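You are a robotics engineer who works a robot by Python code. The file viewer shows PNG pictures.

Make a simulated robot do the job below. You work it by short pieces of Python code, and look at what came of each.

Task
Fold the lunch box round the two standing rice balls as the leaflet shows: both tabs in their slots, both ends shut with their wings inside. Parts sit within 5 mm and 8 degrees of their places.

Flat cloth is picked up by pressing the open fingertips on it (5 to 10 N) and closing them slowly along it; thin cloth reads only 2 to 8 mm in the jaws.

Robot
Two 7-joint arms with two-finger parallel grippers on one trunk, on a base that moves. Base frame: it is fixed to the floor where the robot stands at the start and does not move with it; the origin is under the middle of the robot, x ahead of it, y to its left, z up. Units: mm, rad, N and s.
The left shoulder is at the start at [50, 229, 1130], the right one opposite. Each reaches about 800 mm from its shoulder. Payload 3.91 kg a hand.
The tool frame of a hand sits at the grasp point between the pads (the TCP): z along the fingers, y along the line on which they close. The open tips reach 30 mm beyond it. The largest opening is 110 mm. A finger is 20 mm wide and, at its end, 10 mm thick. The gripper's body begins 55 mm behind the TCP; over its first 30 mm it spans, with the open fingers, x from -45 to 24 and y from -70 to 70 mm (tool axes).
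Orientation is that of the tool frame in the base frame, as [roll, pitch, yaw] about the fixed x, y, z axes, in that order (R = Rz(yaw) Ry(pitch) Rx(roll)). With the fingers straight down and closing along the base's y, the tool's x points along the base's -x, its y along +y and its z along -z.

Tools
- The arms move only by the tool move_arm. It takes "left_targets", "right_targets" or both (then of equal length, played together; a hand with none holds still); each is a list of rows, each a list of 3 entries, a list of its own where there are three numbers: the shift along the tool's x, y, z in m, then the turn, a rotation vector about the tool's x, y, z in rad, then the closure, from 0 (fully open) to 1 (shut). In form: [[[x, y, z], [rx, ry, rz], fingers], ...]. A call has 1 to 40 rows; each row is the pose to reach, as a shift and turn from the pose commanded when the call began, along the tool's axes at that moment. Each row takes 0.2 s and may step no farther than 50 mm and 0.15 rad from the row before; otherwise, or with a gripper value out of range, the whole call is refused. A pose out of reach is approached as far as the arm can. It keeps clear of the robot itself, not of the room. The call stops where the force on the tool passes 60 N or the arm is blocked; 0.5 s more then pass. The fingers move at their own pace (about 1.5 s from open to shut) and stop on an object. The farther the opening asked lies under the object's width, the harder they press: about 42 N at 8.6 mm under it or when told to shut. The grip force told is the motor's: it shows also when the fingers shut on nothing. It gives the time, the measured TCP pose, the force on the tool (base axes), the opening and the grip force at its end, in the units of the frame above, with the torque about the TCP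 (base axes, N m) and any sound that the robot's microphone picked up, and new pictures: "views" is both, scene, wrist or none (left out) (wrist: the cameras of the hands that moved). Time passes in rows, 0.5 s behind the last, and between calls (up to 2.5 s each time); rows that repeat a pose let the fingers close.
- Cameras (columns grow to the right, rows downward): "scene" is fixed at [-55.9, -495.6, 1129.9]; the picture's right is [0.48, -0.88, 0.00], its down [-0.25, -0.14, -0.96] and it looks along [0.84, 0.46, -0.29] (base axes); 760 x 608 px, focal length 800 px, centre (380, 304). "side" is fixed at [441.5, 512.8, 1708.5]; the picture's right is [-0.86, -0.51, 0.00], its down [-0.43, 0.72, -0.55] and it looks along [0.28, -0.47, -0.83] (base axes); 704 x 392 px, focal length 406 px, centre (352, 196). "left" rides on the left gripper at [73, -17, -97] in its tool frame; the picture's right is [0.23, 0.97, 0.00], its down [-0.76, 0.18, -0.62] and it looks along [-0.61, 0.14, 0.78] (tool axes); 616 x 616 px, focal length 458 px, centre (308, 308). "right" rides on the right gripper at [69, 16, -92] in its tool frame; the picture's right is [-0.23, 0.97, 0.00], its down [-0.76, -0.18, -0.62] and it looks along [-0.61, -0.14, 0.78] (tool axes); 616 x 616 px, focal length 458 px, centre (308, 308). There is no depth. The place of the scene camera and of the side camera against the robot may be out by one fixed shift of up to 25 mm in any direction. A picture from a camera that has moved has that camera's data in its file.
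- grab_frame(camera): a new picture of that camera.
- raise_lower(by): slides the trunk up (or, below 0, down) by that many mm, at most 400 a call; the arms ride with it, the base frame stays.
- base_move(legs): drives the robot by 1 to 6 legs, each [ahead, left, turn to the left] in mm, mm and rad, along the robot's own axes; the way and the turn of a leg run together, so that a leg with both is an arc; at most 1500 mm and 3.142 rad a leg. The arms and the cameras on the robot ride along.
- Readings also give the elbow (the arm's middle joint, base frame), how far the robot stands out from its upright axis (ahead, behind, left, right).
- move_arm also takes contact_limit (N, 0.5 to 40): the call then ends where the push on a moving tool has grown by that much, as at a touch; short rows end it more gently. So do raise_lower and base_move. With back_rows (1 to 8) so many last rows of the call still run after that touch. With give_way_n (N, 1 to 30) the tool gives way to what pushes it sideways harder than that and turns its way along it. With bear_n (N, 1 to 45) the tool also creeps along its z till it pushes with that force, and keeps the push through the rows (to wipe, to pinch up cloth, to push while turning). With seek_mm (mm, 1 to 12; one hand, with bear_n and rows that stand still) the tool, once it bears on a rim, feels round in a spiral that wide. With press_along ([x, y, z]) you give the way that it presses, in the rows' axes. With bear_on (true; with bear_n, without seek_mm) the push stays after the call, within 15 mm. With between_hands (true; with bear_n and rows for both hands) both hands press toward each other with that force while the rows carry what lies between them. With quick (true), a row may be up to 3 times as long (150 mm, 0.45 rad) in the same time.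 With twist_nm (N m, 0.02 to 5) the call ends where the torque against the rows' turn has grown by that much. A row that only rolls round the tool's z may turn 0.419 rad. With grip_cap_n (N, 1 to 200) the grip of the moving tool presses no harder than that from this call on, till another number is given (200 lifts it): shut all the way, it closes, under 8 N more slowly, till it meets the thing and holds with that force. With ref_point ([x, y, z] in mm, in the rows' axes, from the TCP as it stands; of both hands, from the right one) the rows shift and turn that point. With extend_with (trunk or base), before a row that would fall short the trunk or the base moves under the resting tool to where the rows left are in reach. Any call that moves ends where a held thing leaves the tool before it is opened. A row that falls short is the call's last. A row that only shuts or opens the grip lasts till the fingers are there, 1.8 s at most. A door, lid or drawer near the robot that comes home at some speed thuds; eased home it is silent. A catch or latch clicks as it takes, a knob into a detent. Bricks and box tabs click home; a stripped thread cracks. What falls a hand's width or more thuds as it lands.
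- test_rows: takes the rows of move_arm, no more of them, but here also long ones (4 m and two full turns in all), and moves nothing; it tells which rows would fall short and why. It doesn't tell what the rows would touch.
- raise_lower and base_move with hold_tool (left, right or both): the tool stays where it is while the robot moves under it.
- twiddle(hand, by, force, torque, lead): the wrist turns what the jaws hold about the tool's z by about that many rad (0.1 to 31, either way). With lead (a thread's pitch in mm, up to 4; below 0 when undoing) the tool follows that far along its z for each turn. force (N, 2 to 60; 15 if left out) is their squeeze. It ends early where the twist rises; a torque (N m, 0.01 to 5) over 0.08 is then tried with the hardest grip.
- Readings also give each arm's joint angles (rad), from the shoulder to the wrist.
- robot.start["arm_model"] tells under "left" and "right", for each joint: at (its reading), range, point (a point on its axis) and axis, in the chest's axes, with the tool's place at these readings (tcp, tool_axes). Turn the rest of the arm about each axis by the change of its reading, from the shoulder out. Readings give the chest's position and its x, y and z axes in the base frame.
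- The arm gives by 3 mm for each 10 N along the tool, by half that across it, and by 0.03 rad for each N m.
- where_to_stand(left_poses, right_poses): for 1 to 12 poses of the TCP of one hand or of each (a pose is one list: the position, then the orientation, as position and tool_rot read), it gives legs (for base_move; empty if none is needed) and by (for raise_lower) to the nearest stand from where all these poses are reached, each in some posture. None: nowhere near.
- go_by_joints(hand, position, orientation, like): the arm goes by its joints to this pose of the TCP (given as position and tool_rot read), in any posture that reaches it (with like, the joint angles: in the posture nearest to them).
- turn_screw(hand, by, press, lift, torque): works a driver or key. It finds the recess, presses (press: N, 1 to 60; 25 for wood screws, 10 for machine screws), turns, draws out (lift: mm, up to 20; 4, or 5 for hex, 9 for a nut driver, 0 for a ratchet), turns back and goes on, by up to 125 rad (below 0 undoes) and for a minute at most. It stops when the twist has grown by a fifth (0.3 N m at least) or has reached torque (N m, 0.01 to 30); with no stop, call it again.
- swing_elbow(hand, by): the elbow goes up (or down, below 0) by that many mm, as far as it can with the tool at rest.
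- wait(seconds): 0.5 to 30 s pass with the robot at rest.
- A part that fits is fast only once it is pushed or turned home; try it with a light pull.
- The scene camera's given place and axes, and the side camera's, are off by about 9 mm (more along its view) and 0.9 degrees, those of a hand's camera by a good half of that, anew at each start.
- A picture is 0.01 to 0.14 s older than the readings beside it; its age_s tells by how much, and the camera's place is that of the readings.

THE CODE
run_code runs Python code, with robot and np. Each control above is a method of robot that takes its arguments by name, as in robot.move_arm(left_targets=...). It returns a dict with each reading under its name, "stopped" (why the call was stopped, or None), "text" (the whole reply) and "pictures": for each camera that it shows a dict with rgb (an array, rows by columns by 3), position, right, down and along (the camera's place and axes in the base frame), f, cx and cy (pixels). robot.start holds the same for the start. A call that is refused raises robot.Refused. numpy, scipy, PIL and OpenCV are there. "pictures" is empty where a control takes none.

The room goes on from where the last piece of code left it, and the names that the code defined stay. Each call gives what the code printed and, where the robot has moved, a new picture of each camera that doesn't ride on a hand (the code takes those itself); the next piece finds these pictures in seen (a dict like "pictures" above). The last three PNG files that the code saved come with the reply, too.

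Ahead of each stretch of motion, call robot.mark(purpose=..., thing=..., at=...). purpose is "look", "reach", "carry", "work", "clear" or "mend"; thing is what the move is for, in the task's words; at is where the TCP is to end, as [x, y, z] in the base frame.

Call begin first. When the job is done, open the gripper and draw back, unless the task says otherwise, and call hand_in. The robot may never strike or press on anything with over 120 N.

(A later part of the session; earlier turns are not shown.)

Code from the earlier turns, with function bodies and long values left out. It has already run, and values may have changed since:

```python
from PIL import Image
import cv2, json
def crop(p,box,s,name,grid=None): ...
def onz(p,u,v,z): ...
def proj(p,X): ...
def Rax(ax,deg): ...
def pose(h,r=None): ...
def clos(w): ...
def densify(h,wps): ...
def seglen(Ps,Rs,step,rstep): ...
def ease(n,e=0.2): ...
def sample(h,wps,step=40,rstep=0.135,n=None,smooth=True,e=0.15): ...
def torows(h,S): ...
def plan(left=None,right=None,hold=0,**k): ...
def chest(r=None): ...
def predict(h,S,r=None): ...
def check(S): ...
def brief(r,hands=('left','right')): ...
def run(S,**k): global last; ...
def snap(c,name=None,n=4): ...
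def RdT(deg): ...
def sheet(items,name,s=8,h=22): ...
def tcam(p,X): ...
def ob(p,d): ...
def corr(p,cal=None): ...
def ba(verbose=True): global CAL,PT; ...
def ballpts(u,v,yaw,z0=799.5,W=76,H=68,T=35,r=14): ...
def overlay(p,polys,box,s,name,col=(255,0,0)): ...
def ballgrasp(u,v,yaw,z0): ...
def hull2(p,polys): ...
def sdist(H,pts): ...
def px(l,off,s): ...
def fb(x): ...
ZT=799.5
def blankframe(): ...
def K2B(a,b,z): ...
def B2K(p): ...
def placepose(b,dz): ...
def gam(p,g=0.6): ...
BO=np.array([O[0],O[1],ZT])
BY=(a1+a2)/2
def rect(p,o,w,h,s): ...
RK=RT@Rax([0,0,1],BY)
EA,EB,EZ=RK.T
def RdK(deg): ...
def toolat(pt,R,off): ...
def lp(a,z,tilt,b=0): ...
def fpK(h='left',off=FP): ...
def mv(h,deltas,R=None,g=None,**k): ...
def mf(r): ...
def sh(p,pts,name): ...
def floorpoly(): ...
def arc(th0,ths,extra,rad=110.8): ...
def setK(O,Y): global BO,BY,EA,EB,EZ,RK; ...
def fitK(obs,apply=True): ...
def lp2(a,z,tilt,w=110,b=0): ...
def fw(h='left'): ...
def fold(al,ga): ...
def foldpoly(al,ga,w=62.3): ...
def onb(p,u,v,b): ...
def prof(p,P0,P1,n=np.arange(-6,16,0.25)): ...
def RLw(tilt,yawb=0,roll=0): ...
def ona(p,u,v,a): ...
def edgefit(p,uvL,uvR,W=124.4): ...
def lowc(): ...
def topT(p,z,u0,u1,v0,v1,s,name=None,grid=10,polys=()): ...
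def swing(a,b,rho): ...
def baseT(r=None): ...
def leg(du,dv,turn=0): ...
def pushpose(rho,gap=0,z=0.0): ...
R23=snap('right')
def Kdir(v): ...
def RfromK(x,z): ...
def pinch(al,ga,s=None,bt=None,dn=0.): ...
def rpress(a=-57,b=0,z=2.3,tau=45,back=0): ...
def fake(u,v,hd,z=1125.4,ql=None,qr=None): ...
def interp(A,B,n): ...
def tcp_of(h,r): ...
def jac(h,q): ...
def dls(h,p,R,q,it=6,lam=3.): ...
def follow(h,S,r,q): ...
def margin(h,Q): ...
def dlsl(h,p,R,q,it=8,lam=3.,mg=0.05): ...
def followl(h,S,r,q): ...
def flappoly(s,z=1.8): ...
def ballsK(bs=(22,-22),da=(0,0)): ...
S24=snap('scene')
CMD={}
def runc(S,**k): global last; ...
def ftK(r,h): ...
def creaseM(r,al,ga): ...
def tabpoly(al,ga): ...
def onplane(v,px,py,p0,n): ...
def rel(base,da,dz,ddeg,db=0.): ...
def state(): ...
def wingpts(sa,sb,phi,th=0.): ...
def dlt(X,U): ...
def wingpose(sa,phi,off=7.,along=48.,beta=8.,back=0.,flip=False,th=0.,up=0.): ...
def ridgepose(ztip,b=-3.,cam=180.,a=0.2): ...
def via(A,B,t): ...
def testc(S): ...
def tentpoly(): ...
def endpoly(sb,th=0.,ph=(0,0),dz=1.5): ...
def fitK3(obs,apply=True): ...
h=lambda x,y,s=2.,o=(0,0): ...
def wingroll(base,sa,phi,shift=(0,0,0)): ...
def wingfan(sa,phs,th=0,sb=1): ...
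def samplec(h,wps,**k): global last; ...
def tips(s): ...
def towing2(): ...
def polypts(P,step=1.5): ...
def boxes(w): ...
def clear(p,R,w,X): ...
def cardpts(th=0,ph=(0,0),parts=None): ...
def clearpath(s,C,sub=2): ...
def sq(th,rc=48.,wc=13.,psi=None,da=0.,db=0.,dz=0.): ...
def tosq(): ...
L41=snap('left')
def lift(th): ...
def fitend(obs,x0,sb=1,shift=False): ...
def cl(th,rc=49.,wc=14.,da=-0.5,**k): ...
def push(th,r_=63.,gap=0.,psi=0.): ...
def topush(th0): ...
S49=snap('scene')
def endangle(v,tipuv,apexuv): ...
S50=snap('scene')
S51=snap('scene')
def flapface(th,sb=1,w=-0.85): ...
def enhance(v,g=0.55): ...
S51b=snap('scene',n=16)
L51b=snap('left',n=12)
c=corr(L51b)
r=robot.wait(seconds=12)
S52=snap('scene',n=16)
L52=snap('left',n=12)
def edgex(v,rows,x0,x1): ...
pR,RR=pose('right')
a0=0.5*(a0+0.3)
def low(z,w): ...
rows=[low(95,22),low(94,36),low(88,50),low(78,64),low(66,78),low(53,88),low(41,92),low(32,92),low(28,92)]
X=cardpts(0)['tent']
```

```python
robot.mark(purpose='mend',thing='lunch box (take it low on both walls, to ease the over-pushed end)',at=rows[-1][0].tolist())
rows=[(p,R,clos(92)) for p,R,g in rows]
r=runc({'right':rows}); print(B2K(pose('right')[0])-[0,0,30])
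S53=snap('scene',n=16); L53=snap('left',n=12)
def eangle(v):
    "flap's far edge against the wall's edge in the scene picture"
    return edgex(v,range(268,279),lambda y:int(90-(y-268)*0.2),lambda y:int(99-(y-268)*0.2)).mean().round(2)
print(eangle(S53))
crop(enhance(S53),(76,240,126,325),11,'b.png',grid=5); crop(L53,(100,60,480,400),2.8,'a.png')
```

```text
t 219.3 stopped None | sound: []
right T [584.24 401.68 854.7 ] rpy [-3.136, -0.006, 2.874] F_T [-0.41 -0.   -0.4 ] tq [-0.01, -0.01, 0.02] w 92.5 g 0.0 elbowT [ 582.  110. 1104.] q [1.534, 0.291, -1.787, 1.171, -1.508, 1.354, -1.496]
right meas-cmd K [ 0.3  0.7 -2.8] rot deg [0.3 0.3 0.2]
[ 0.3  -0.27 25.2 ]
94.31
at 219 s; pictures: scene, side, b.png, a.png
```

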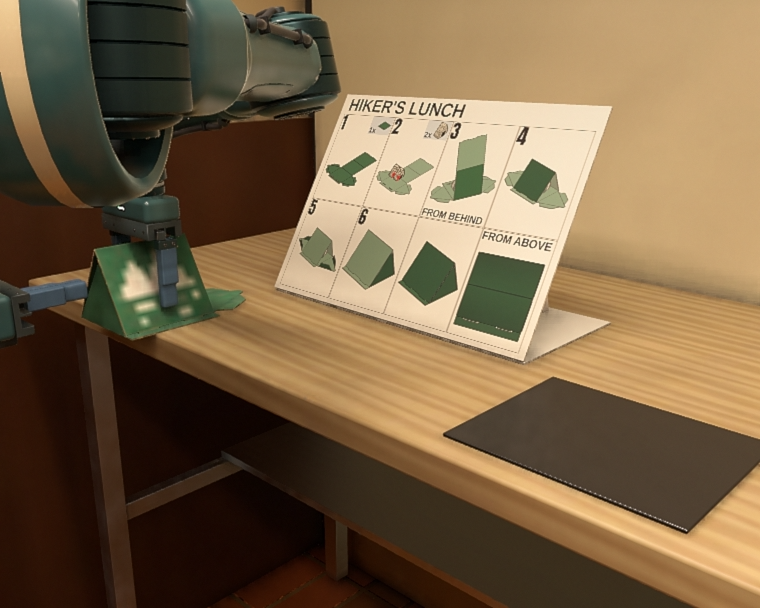

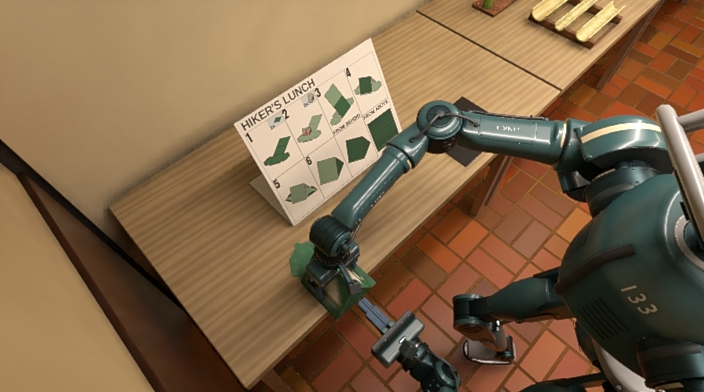

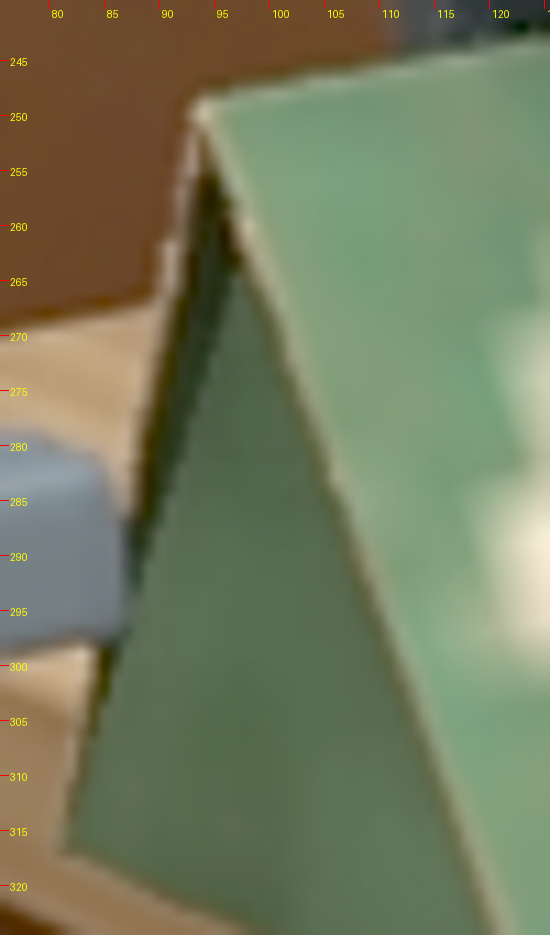

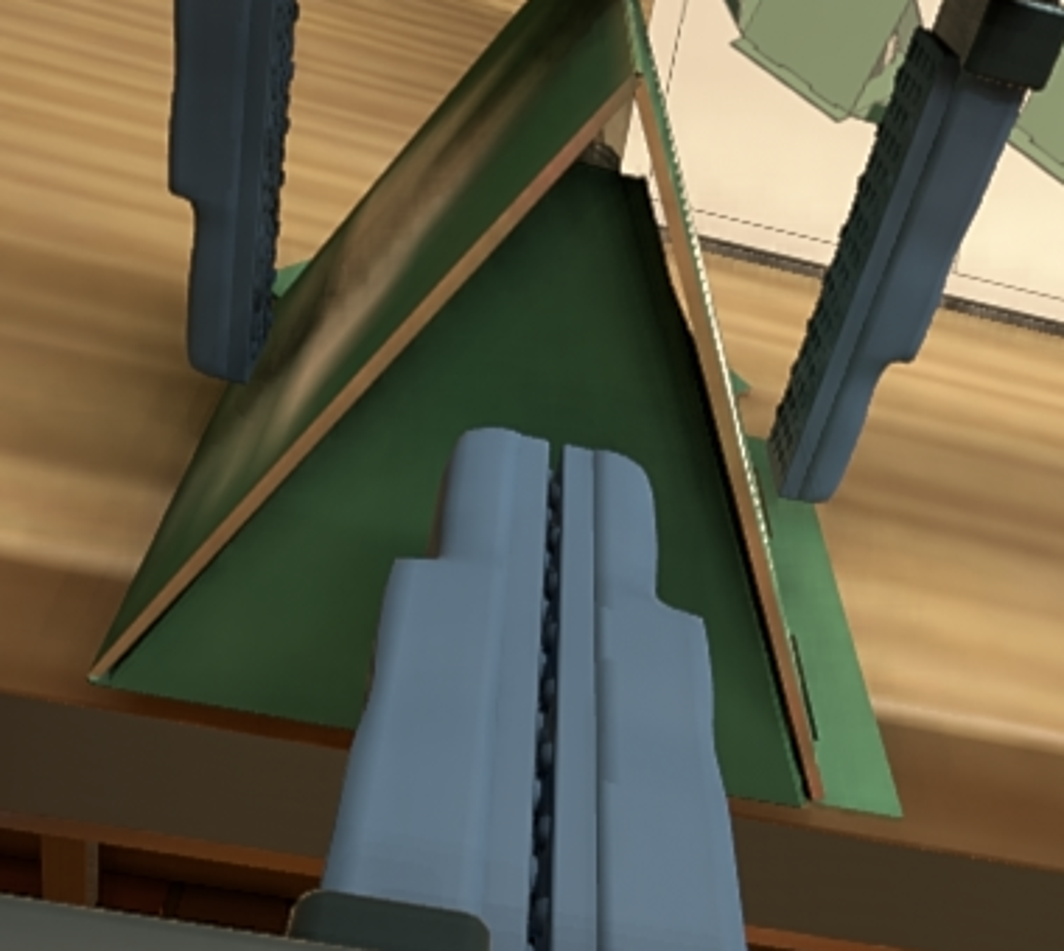

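```python
CMD['right']=(CMD['right'][0]-EZ*2.6,CMD['right'][1]); p,R=CMD['right']
r=runc({'right':[(p,R,clos(83.5))]*3},grip_cap_n=10); print(mf(r))
S54=snap('scene',n=16); L54=snap('left',n=12); print(eangle(S54))
def pair(a,b,box,s,name):
    ims=[]
    for v in (a,b):
        crop(enhance(v,0.7),box,s,'t.png',grid=5); ims.append(np.array(Image.open('t.png')))
    import os; os.remove('t.png'); Image.fromarray(np.hstack(ims)).save(name)
pair(L53,L54,(365,290,430,360),9,'a.png'); pair(S53,S54,(76,240,126,325),10,'b.png'); pair(L53,L54,(290,75,355,145),9,'c.png')
```

```text
t 220.7 stopped None | sound: []
right T [584.21 401.77 854.7 ] rpy [-3.136, -0.006, 2.874] F_T [ 0.19  0.46 -0.2 ] tq [0.0, 0.02, -0.03] w 86.4 g 9.0 elbowT [ 582.  110. 1104.] q [1.534, 0.291, -1.787, 1.171, -1.508, 1.353, -1.496]
right meas-cmd K [ 0.4  0.8 -0.2] rot deg [0.3 0.3 0.2]
{'left': array([-0.21,  0.1 , -0.04]), 'right': array([0.12, 0.  , 0.25])}
94.65
at 221 s; pictures: scene, side, a.png, b.png, c.png
```

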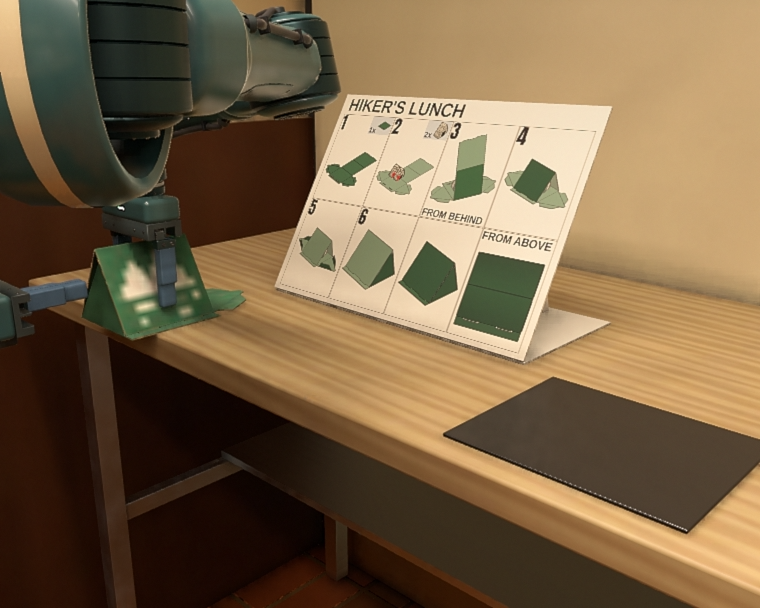

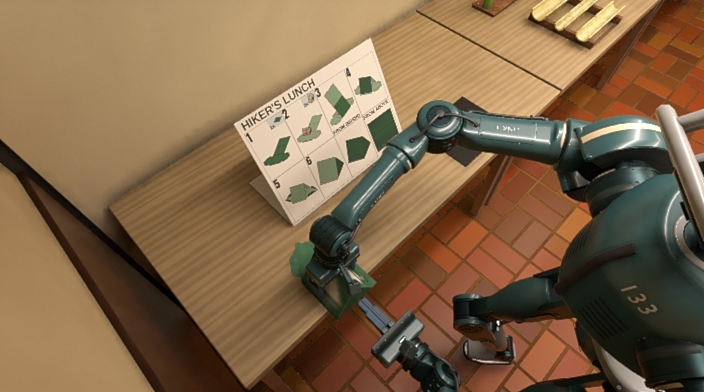

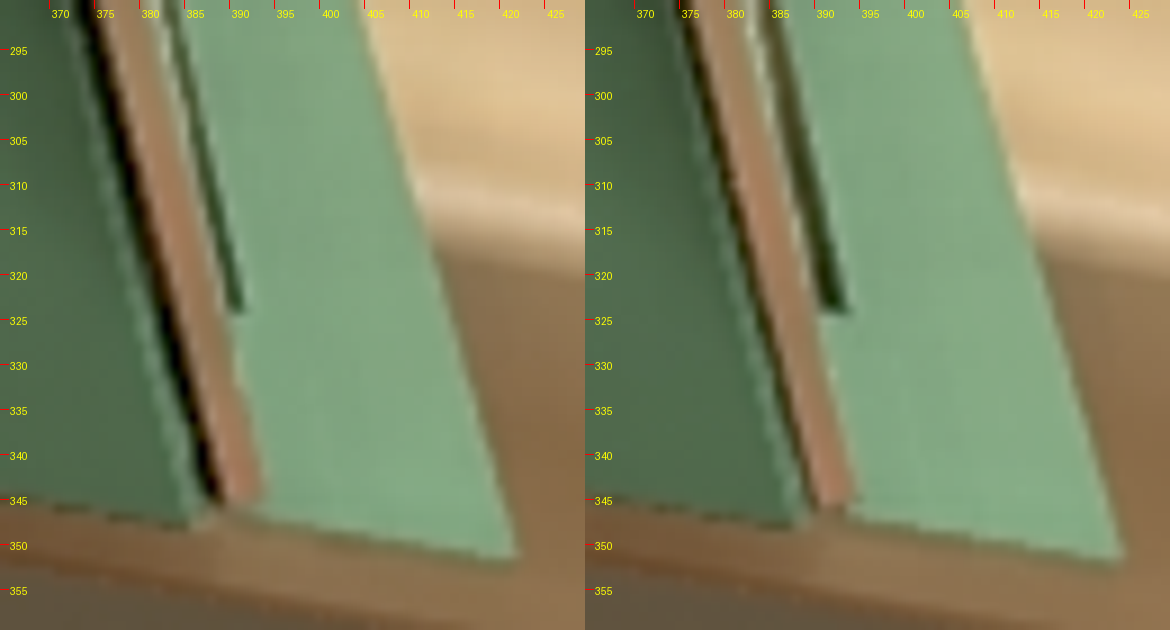

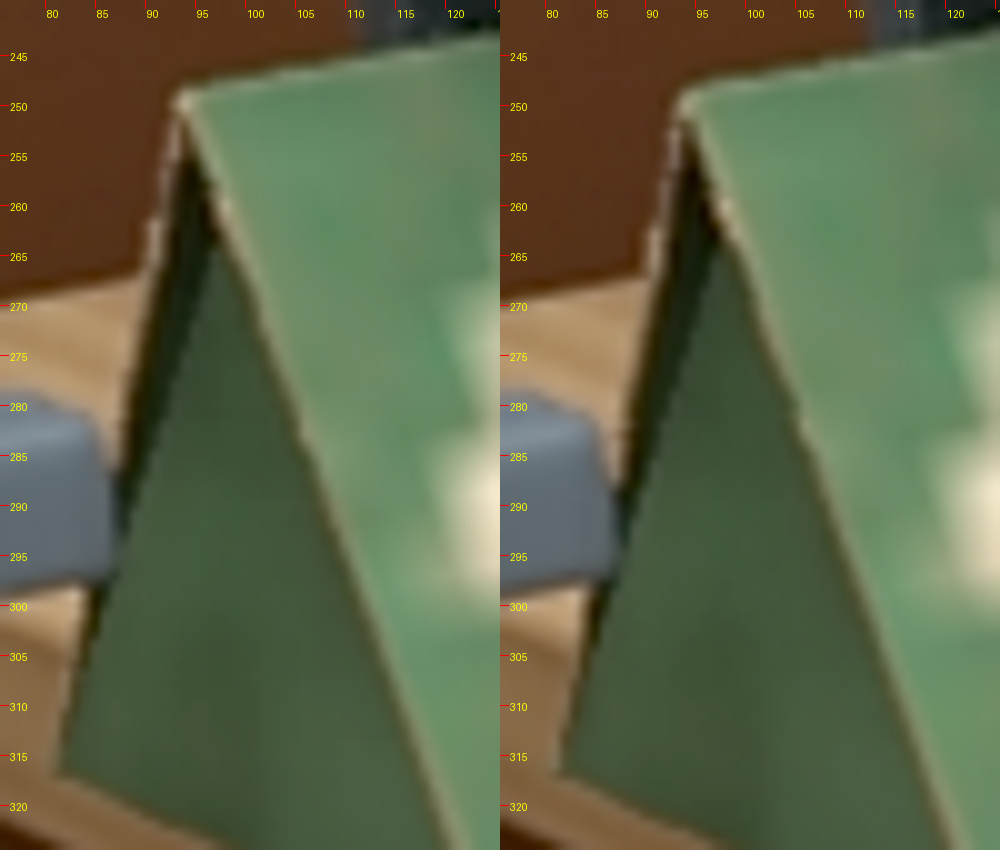

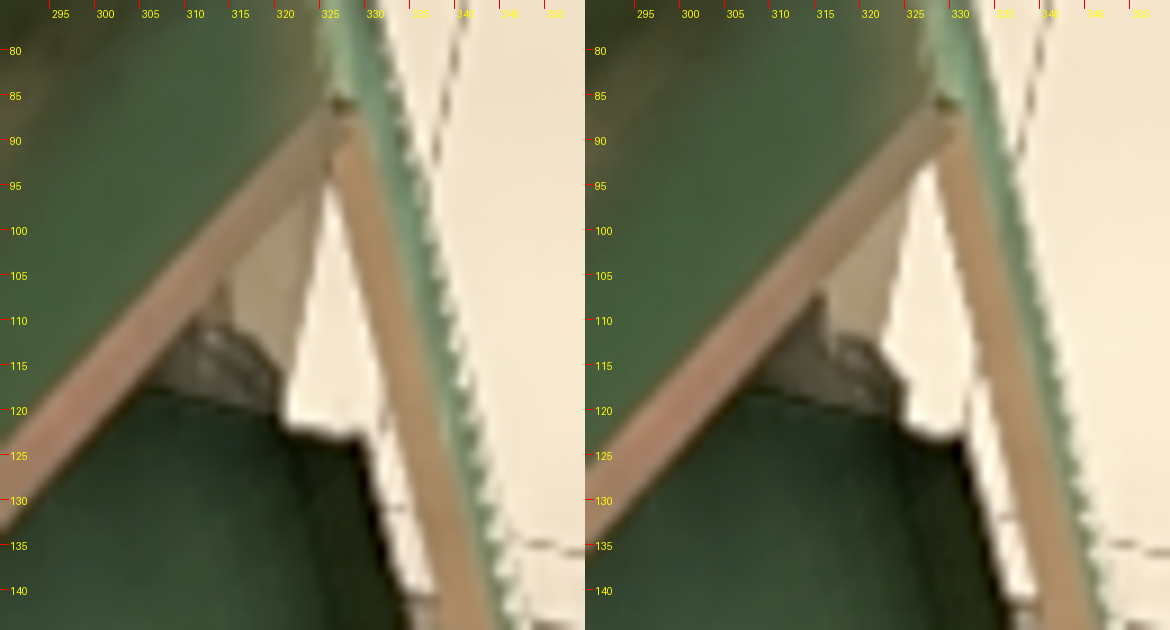

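```python
p,R=CMD['right']
r=runc({'right':[(p,R,clos(80.4))]*3},grip_cap_n=17); print(mf(r))
S55=snap('scene',n=16); L55=snap('left',n=12); print(eangle(S55))
pair(L53,L55,(365,290,430,360),9,'a.png'); pair(S53,S55,(76,240,126,325),10,'b.png'); pair(L53,L55,(290,75,355,145),9,'c.png')
```

```text
t 221.7 stopped None | sound: []
right T [584.21 401.77 854.7 ] rpy [-3.136, -0.006, 2.874] F_T [0.24 0.27 0.5 ] tq [0.0, -0.03, 0.01] w 85.9 g 14.2 elbowT [ 582.  110. 1104.] q [1.534, 0.291, -1.787, 1.171, -1.508, 1.353, -1.496]
right meas-cmd K [ 0.4  0.8 -0.2] rot deg [0.3 0.3 0.2]
{'left': array([ 0.06,  0.05, -0.05]), 'right': array([-0.12,  0.22, -0.15])}
94.65
at 222 s; pictures: scene, side, a.png, b.png, c.png
```

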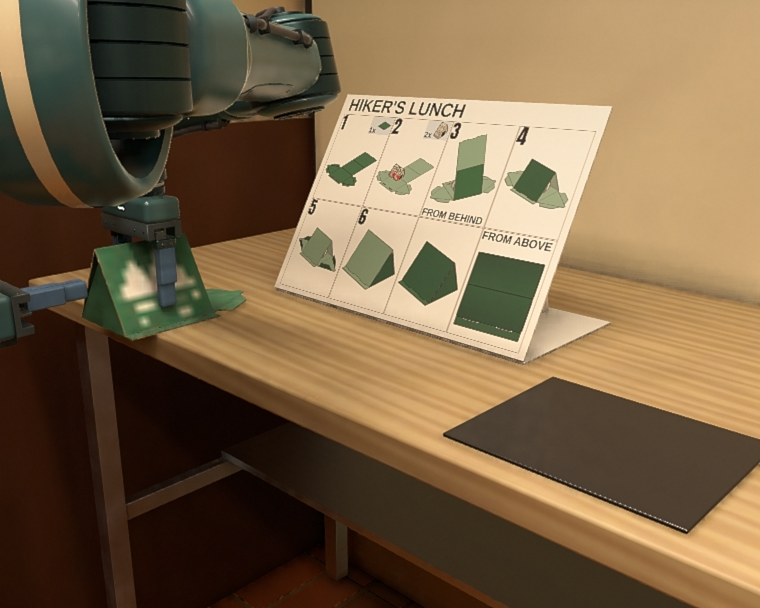

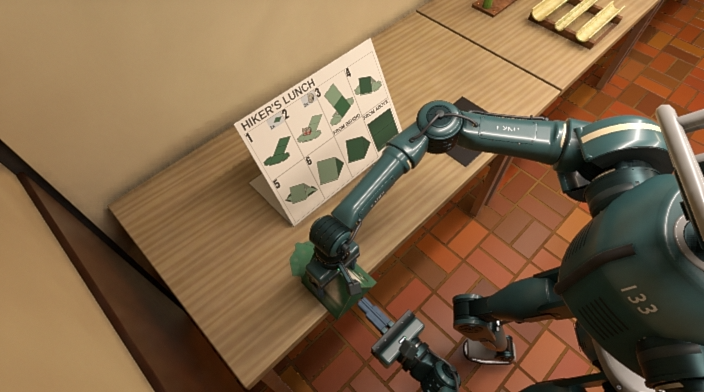

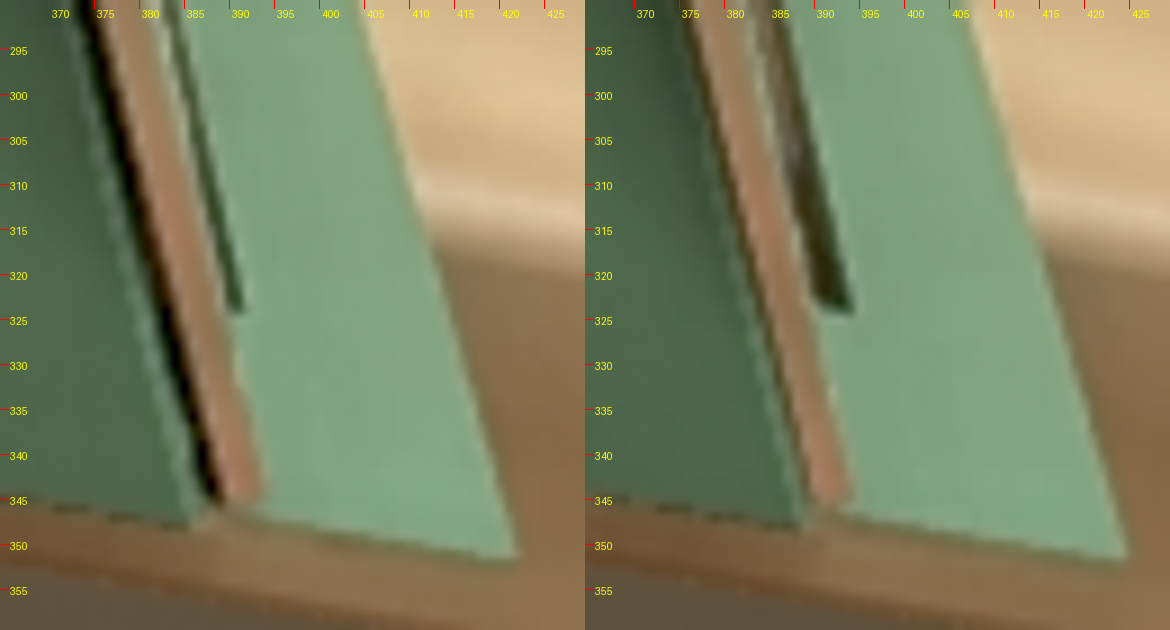

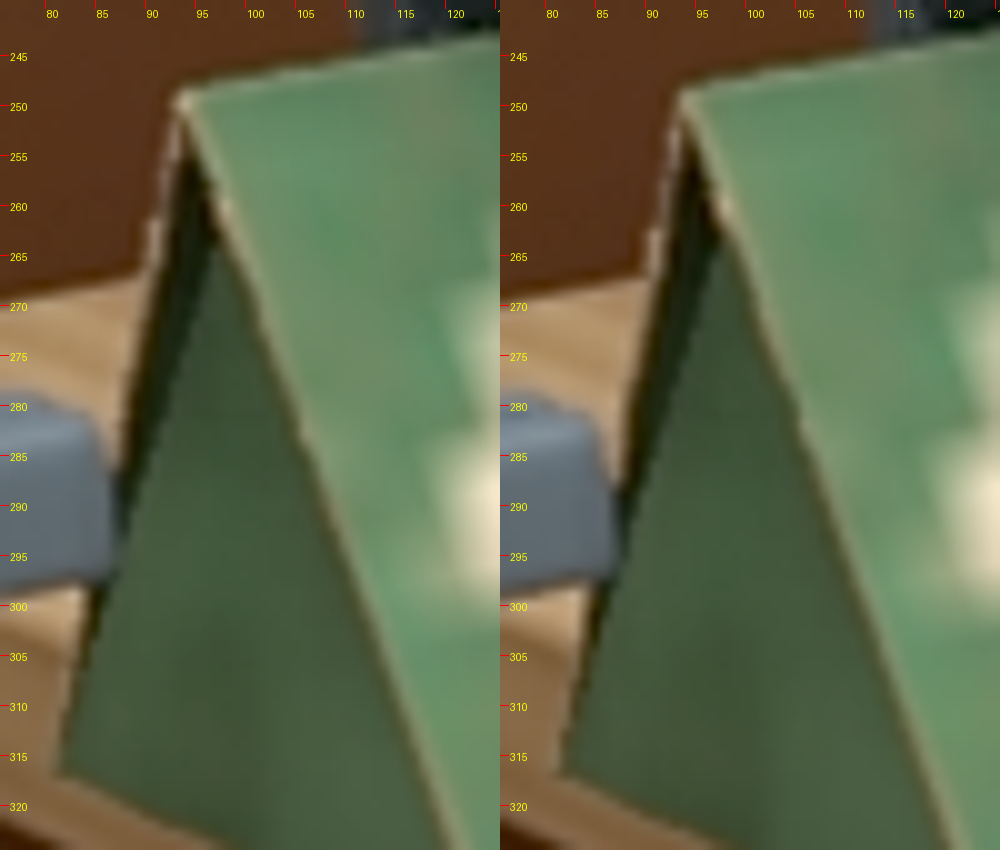

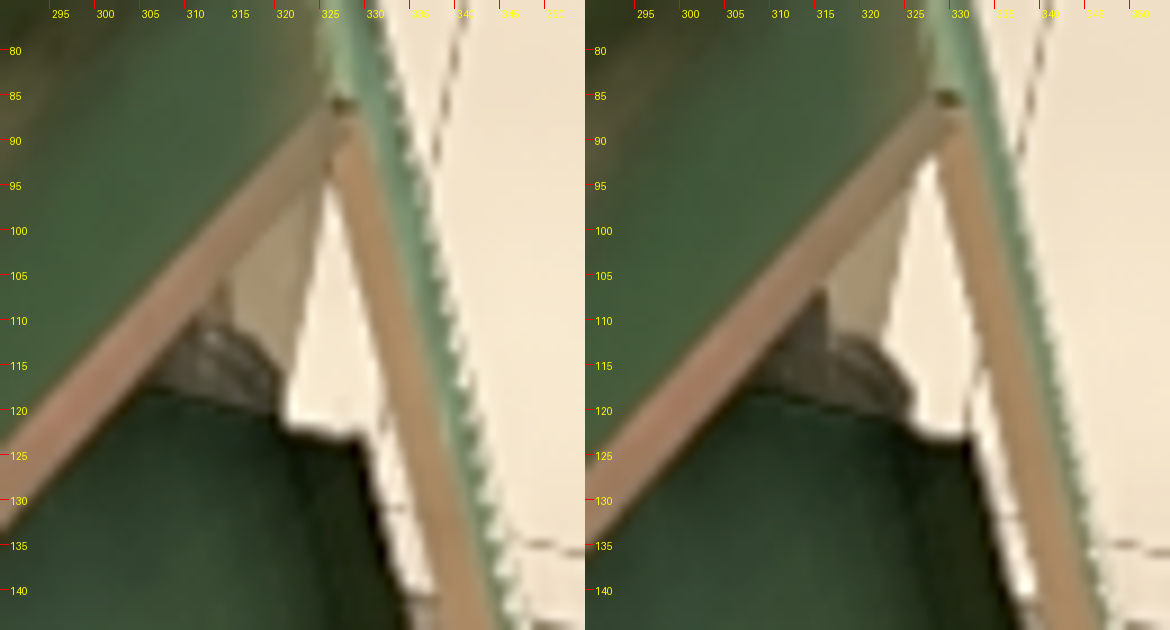

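```python
p,R=CMD['right']; g=clos(80.4)
rows=[(p+EZ*1.2,R,g)]+[(p+EZ*1.2,Rax(EZ,-180*t)@R,g) for t in ease(19,0.22)]
rows+=[(p+EZ*0.2,rows[-1][1],g),(p-EZ*0.3,rows[-1][1],g)]
testc({'right':rows})
robot.mark(purpose='carry',thing='lunch box (turn the open end to the table edge)',at=rows[-1][0].tolist())
r=runc({'right':rows},grip_cap_n=9.5)
L56=snap('left'); S56=snap('scene'); R56=snap('right'); D56=snap('side')
overlay(L56,tentpoly()+endpoly(1),(100,0,500,400),2.6,'a.png'); overlay(S56,tentpoly()+endpoly(1),(0,210,240,370),5,'b.png'); Image.fromarray(R56['rgb']).save('c.png')
```

```text
test: every row is in reach [22]
t 226.2 stopped None | sound: []
right T [582.18 403.62 861.  ] rpy [-3.134, 0.007, -0.265] F_T [-1.43  0.35 13.2 ] tq [0.12, 0.0, 0.36] w 81.2 g 4.4 elbowT [ 583.  108. 1121.] q [1.58, 0.286, -1.841, 1.18, -1.45, 1.321, 1.639]
right meas-cmd K [2.2 2.8 6.4] rot deg [ 0.4 -0.4  0.4]
at 226 s; pictures: scene, side, a.png, b.png, c.png
```

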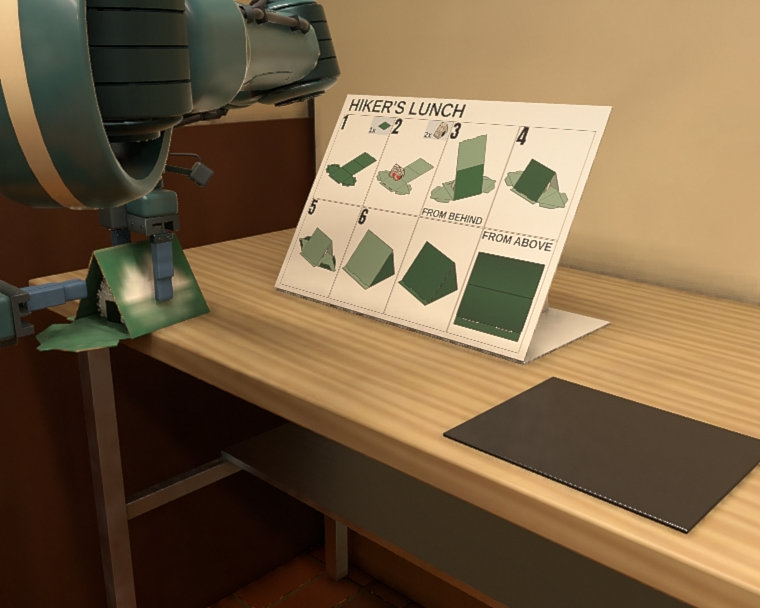

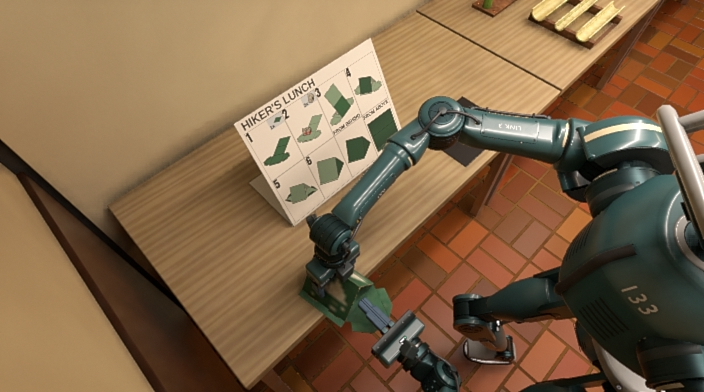

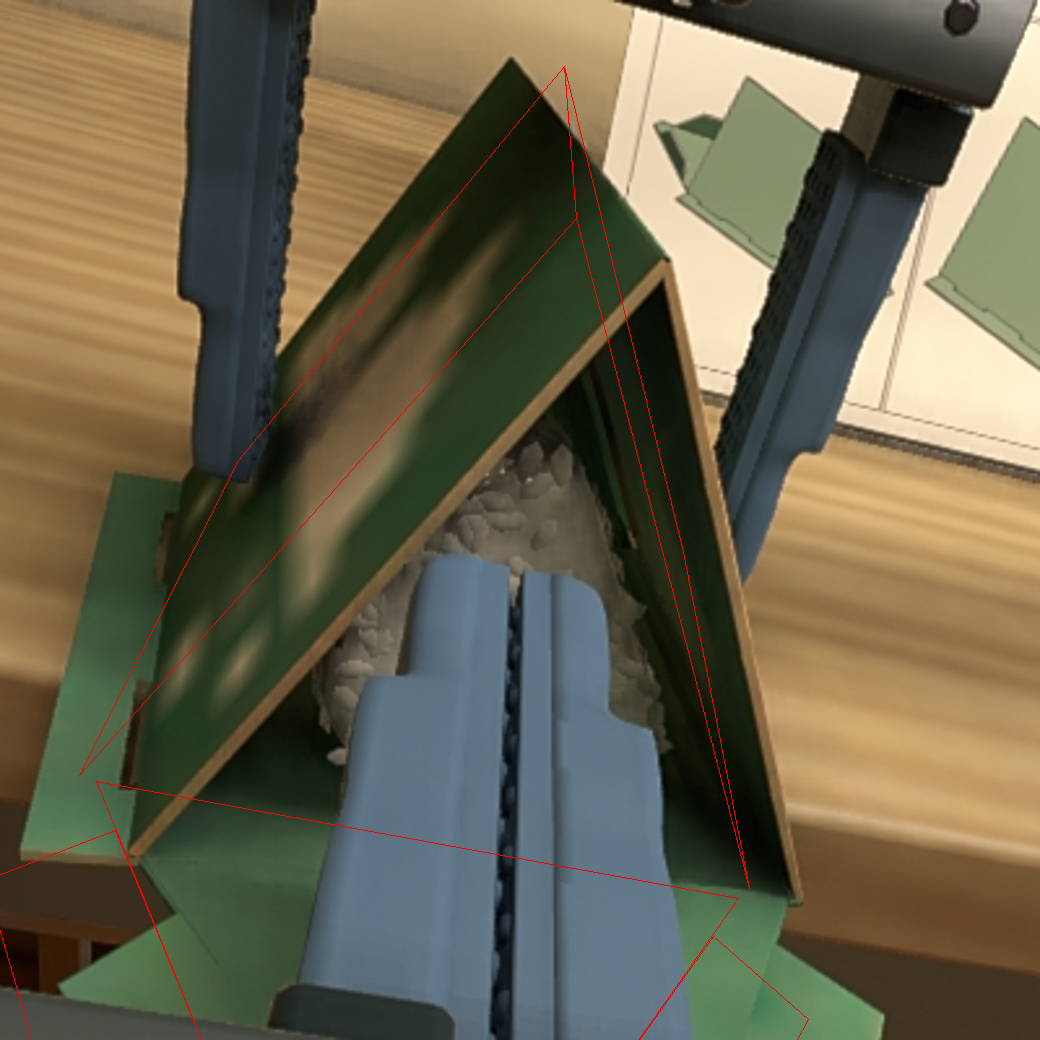

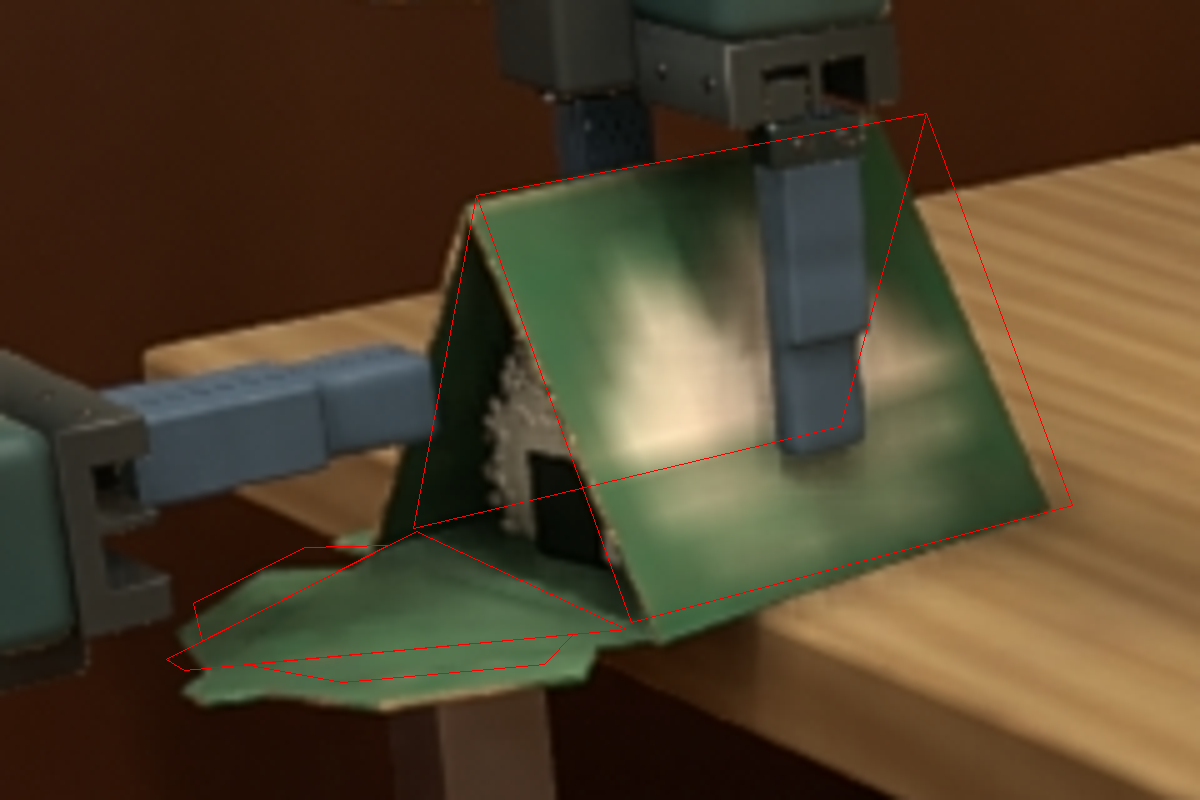

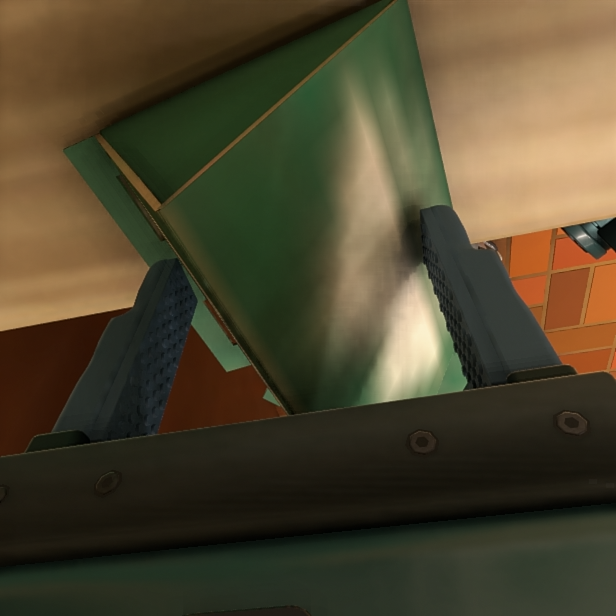

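```python
K_L=(BO.copy(),BY)
def tentpoly(mir=-1):
    out=[]
    for P in foldpoly(120.1,119.8):
        out.append([K2B(*(B2K(x)*[mir,1,1])) for x in P])
    return out
def floorM(): return [[K2B(*(B2K(x)*[-1,1,1])) for x in P] for P in floorpoly()[:2]]+[[K2B(69.9,62.7,2.3),K2B(-56.4,62.7,2.3),K2B(-56.4,-62.7,2.3),K2B(69.9,-62.7,2.3)]]
o=(100,0); o5=(0,210)
fitK3([(L56,(-0.2,62.3,99.3),h(667,262,2.6,o)),(L56,(-0.2,-62.3,99.3),h(511,58,2.6,o)),(L56,(69.9,62.7,2.3),h(22,849,2.6,o)),(L56,(69.9,-62.7,2.3),h(116,473,2.6,o)),(L56,(-57,62.5,1.5),h(800,903,2.6,o)),(L56,(-61.7,88.3,2.3),h(884,1017,2.6,o)),(L56,(61.7,88.3,2.3),h(60,987,2.6,o)),
  (R56,(69.9,-62.7,2.3),(64,150)),(R56,(-0.2,-62.3,99.3),(160,209))])
BALLS=lambda:ballsK((20.5,-20.5),(-3,3))
overlay(L56,tentpoly()+endpoly(1)+floorM()+BALLS(),(100,0,500,400),2.6,'a.png'); overlay(enhance(S56,0.7),tentpoly()+endpoly(1)+BALLS(),(20,230,180,360),7,'b.png'); overlay(R56,tentpoly()+floorM()+[flapface(96.4,-1)],(40,0,460,300),2.6,'c.png')
p,R=pose('right'); print(B2K(p),R.T@RK)
```

```text
box [575.62 402.33  98.71] res mm [ 0.3 -1.5 -0.2 -1.4 -0.5  0.2 -1.1 -0.8  0.8 -0.6  0.3 -0.7 -0.8  0.   1.5 -0.6  1.1  0. ]
[ 0.29 -6.69 61.5 ] [[-0.16 -0.99 -0.01]
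 [-0.99  0.16 -0.01]
 [ 0.01  0.01 -1.  ]]
at 226 s; pictures: a.png, b.png, c.png
```

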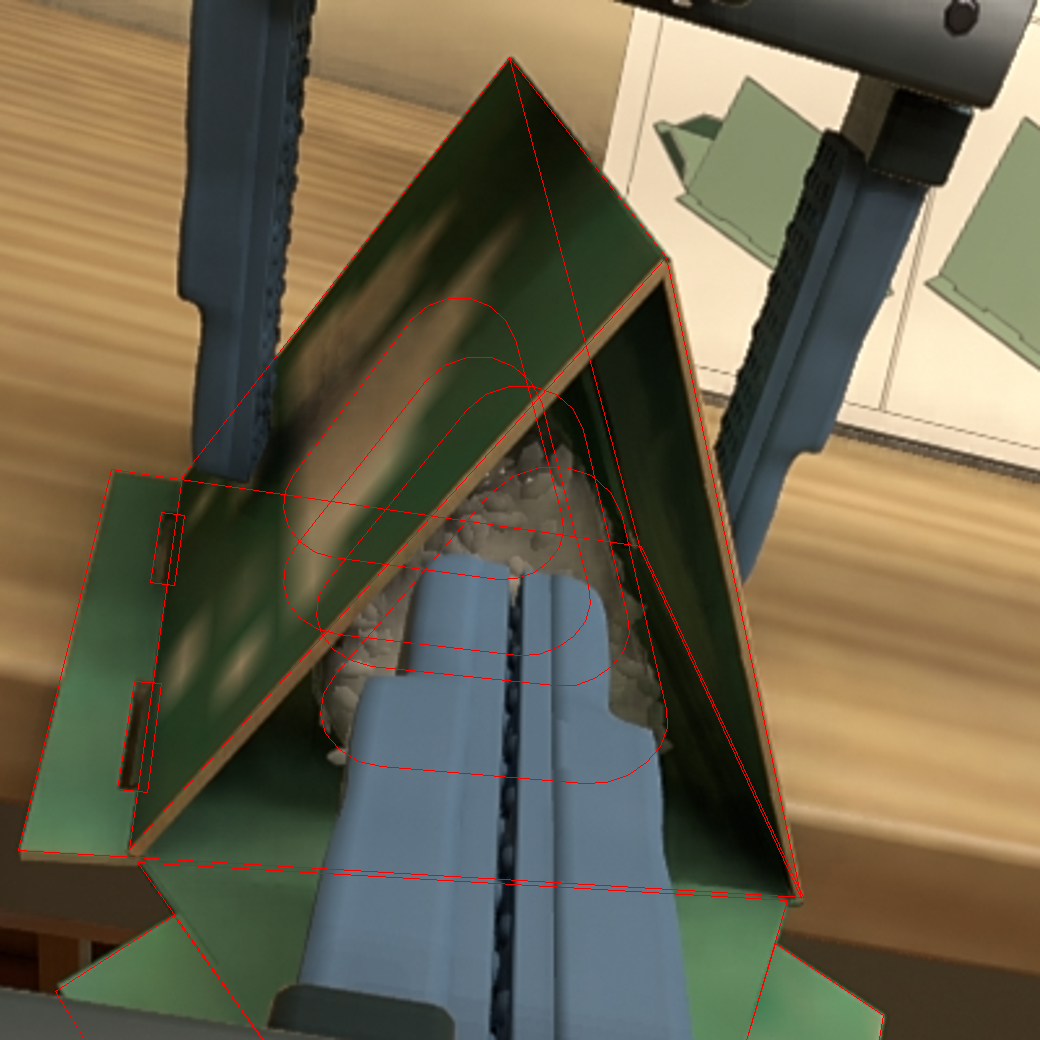

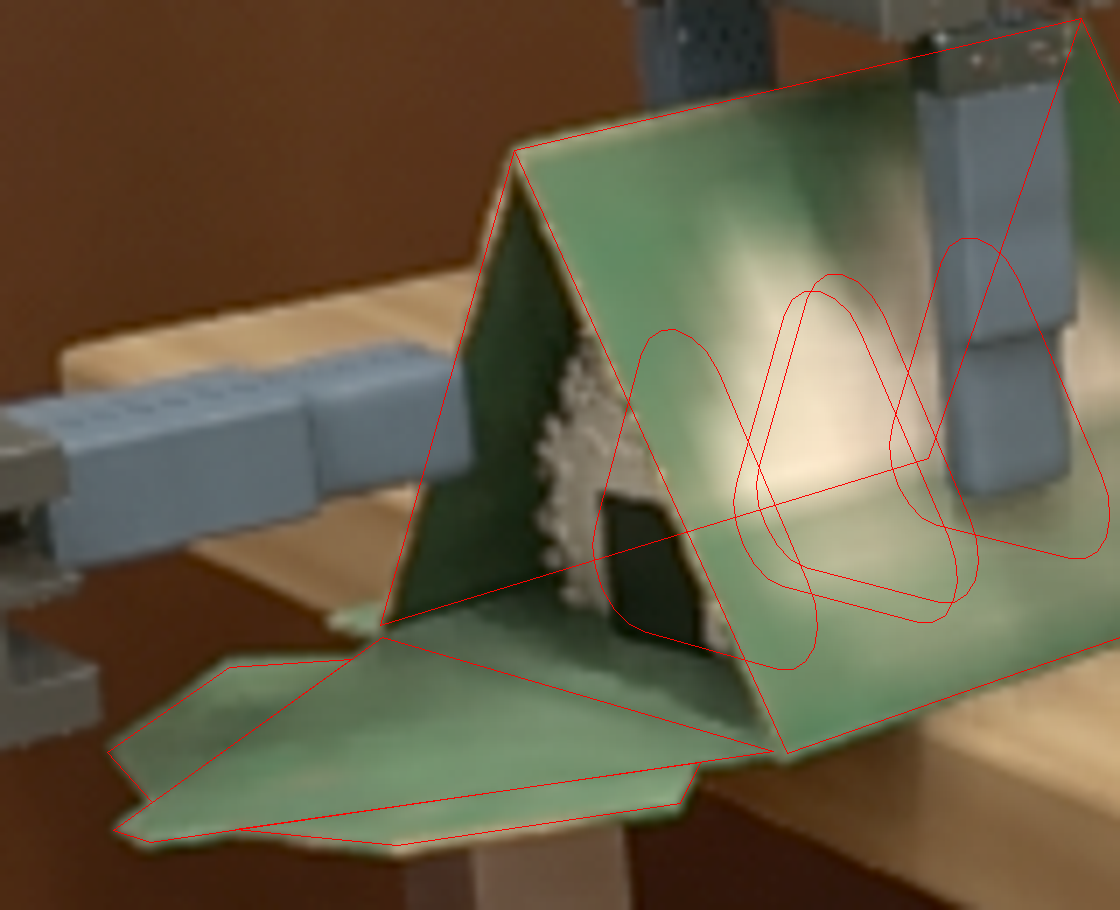

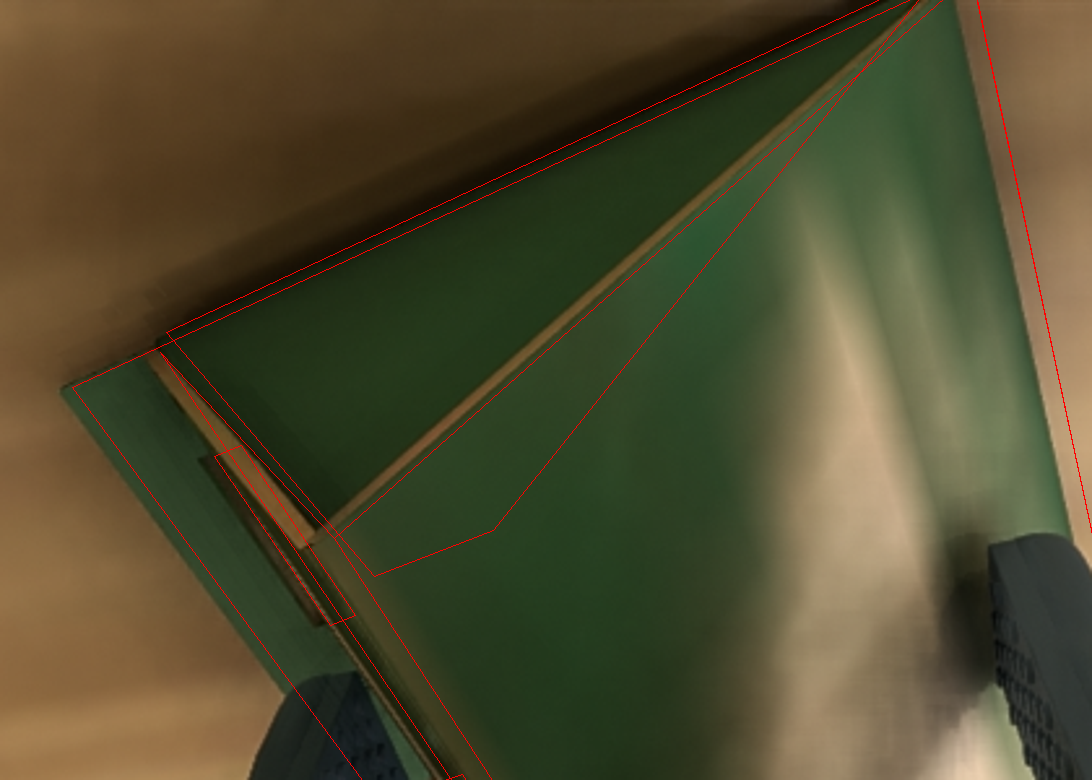

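```python
K_R=(BO.copy(),BY)
def withK(K,f):
    keep=(BO.copy(),BY); setK(K[0][:2],K[1])
    try: return f()
    finally: setK(keep[0][:2],keep[1])
print('now, scene', [B2K(onz(corr(S56),*h(x,y,7,(20,230)),ZT+3)).round(1) for x,y in((617,635),(700,657))], 'flap base corner',B2K(onz(corr(S56),*h(381,633,7,(20,230)),ZT+2.3)).round(1))
K24=(np.array([581.09,393.57,ZT]),89.34)
print('L ball, scene', withK(K24,lambda:[B2K(onz(corr(S24),*h(x,y,8,(90,240)),ZT+3)).round(1) for x,y in((228,630),(312,668))]))
K41=(np.array([584.48,402.11,ZT]),89.0)
print('L ball, left', withK(K41,lambda:[B2K(onz(corr(L41),*h(x,y),ZT+3)).round(1) for x,y in((500,455),(605,472))]))
K23=(np.array([581.09,393.57,ZT]),89.34)
print('R ball, right', withK(K23,lambda:[B2K(onz(corr(R23),*h(x,y,4,(0,250)),ZT+3)).round(1) for x,y in((785,368),(858,575))]))
S56b=snap('scene',n=16); crop(enhance(S56b,0.6),(80,265,135,340),12,'a.png',grid=5); crop(enhance(R23,0.6),(130,280,240,440),6,'b.png',grid=10); crop(enhance(S24,0.6),(100,265,155,340),12,'c.png',grid=5)
```

```text
now, scene [array([16. , 41.2,  3. ]), array([-6.4, 40.8,  3. ])] flap base corner [54.  62.9  2.3]
L ball, scene [array([15.4, 36. ,  3. ]), array([-11.1,  36.4,   3. ])]
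L ball, left [array([13.5, 40.9,  3. ]), array([-12.8,  36.5,   3. ])]
R ball, right [array([ 10.7, -35.8,   3. ]), array([-13.4, -36.3,   3. ])]
at 226 s; pictures: a.png, b.png, c.png
```

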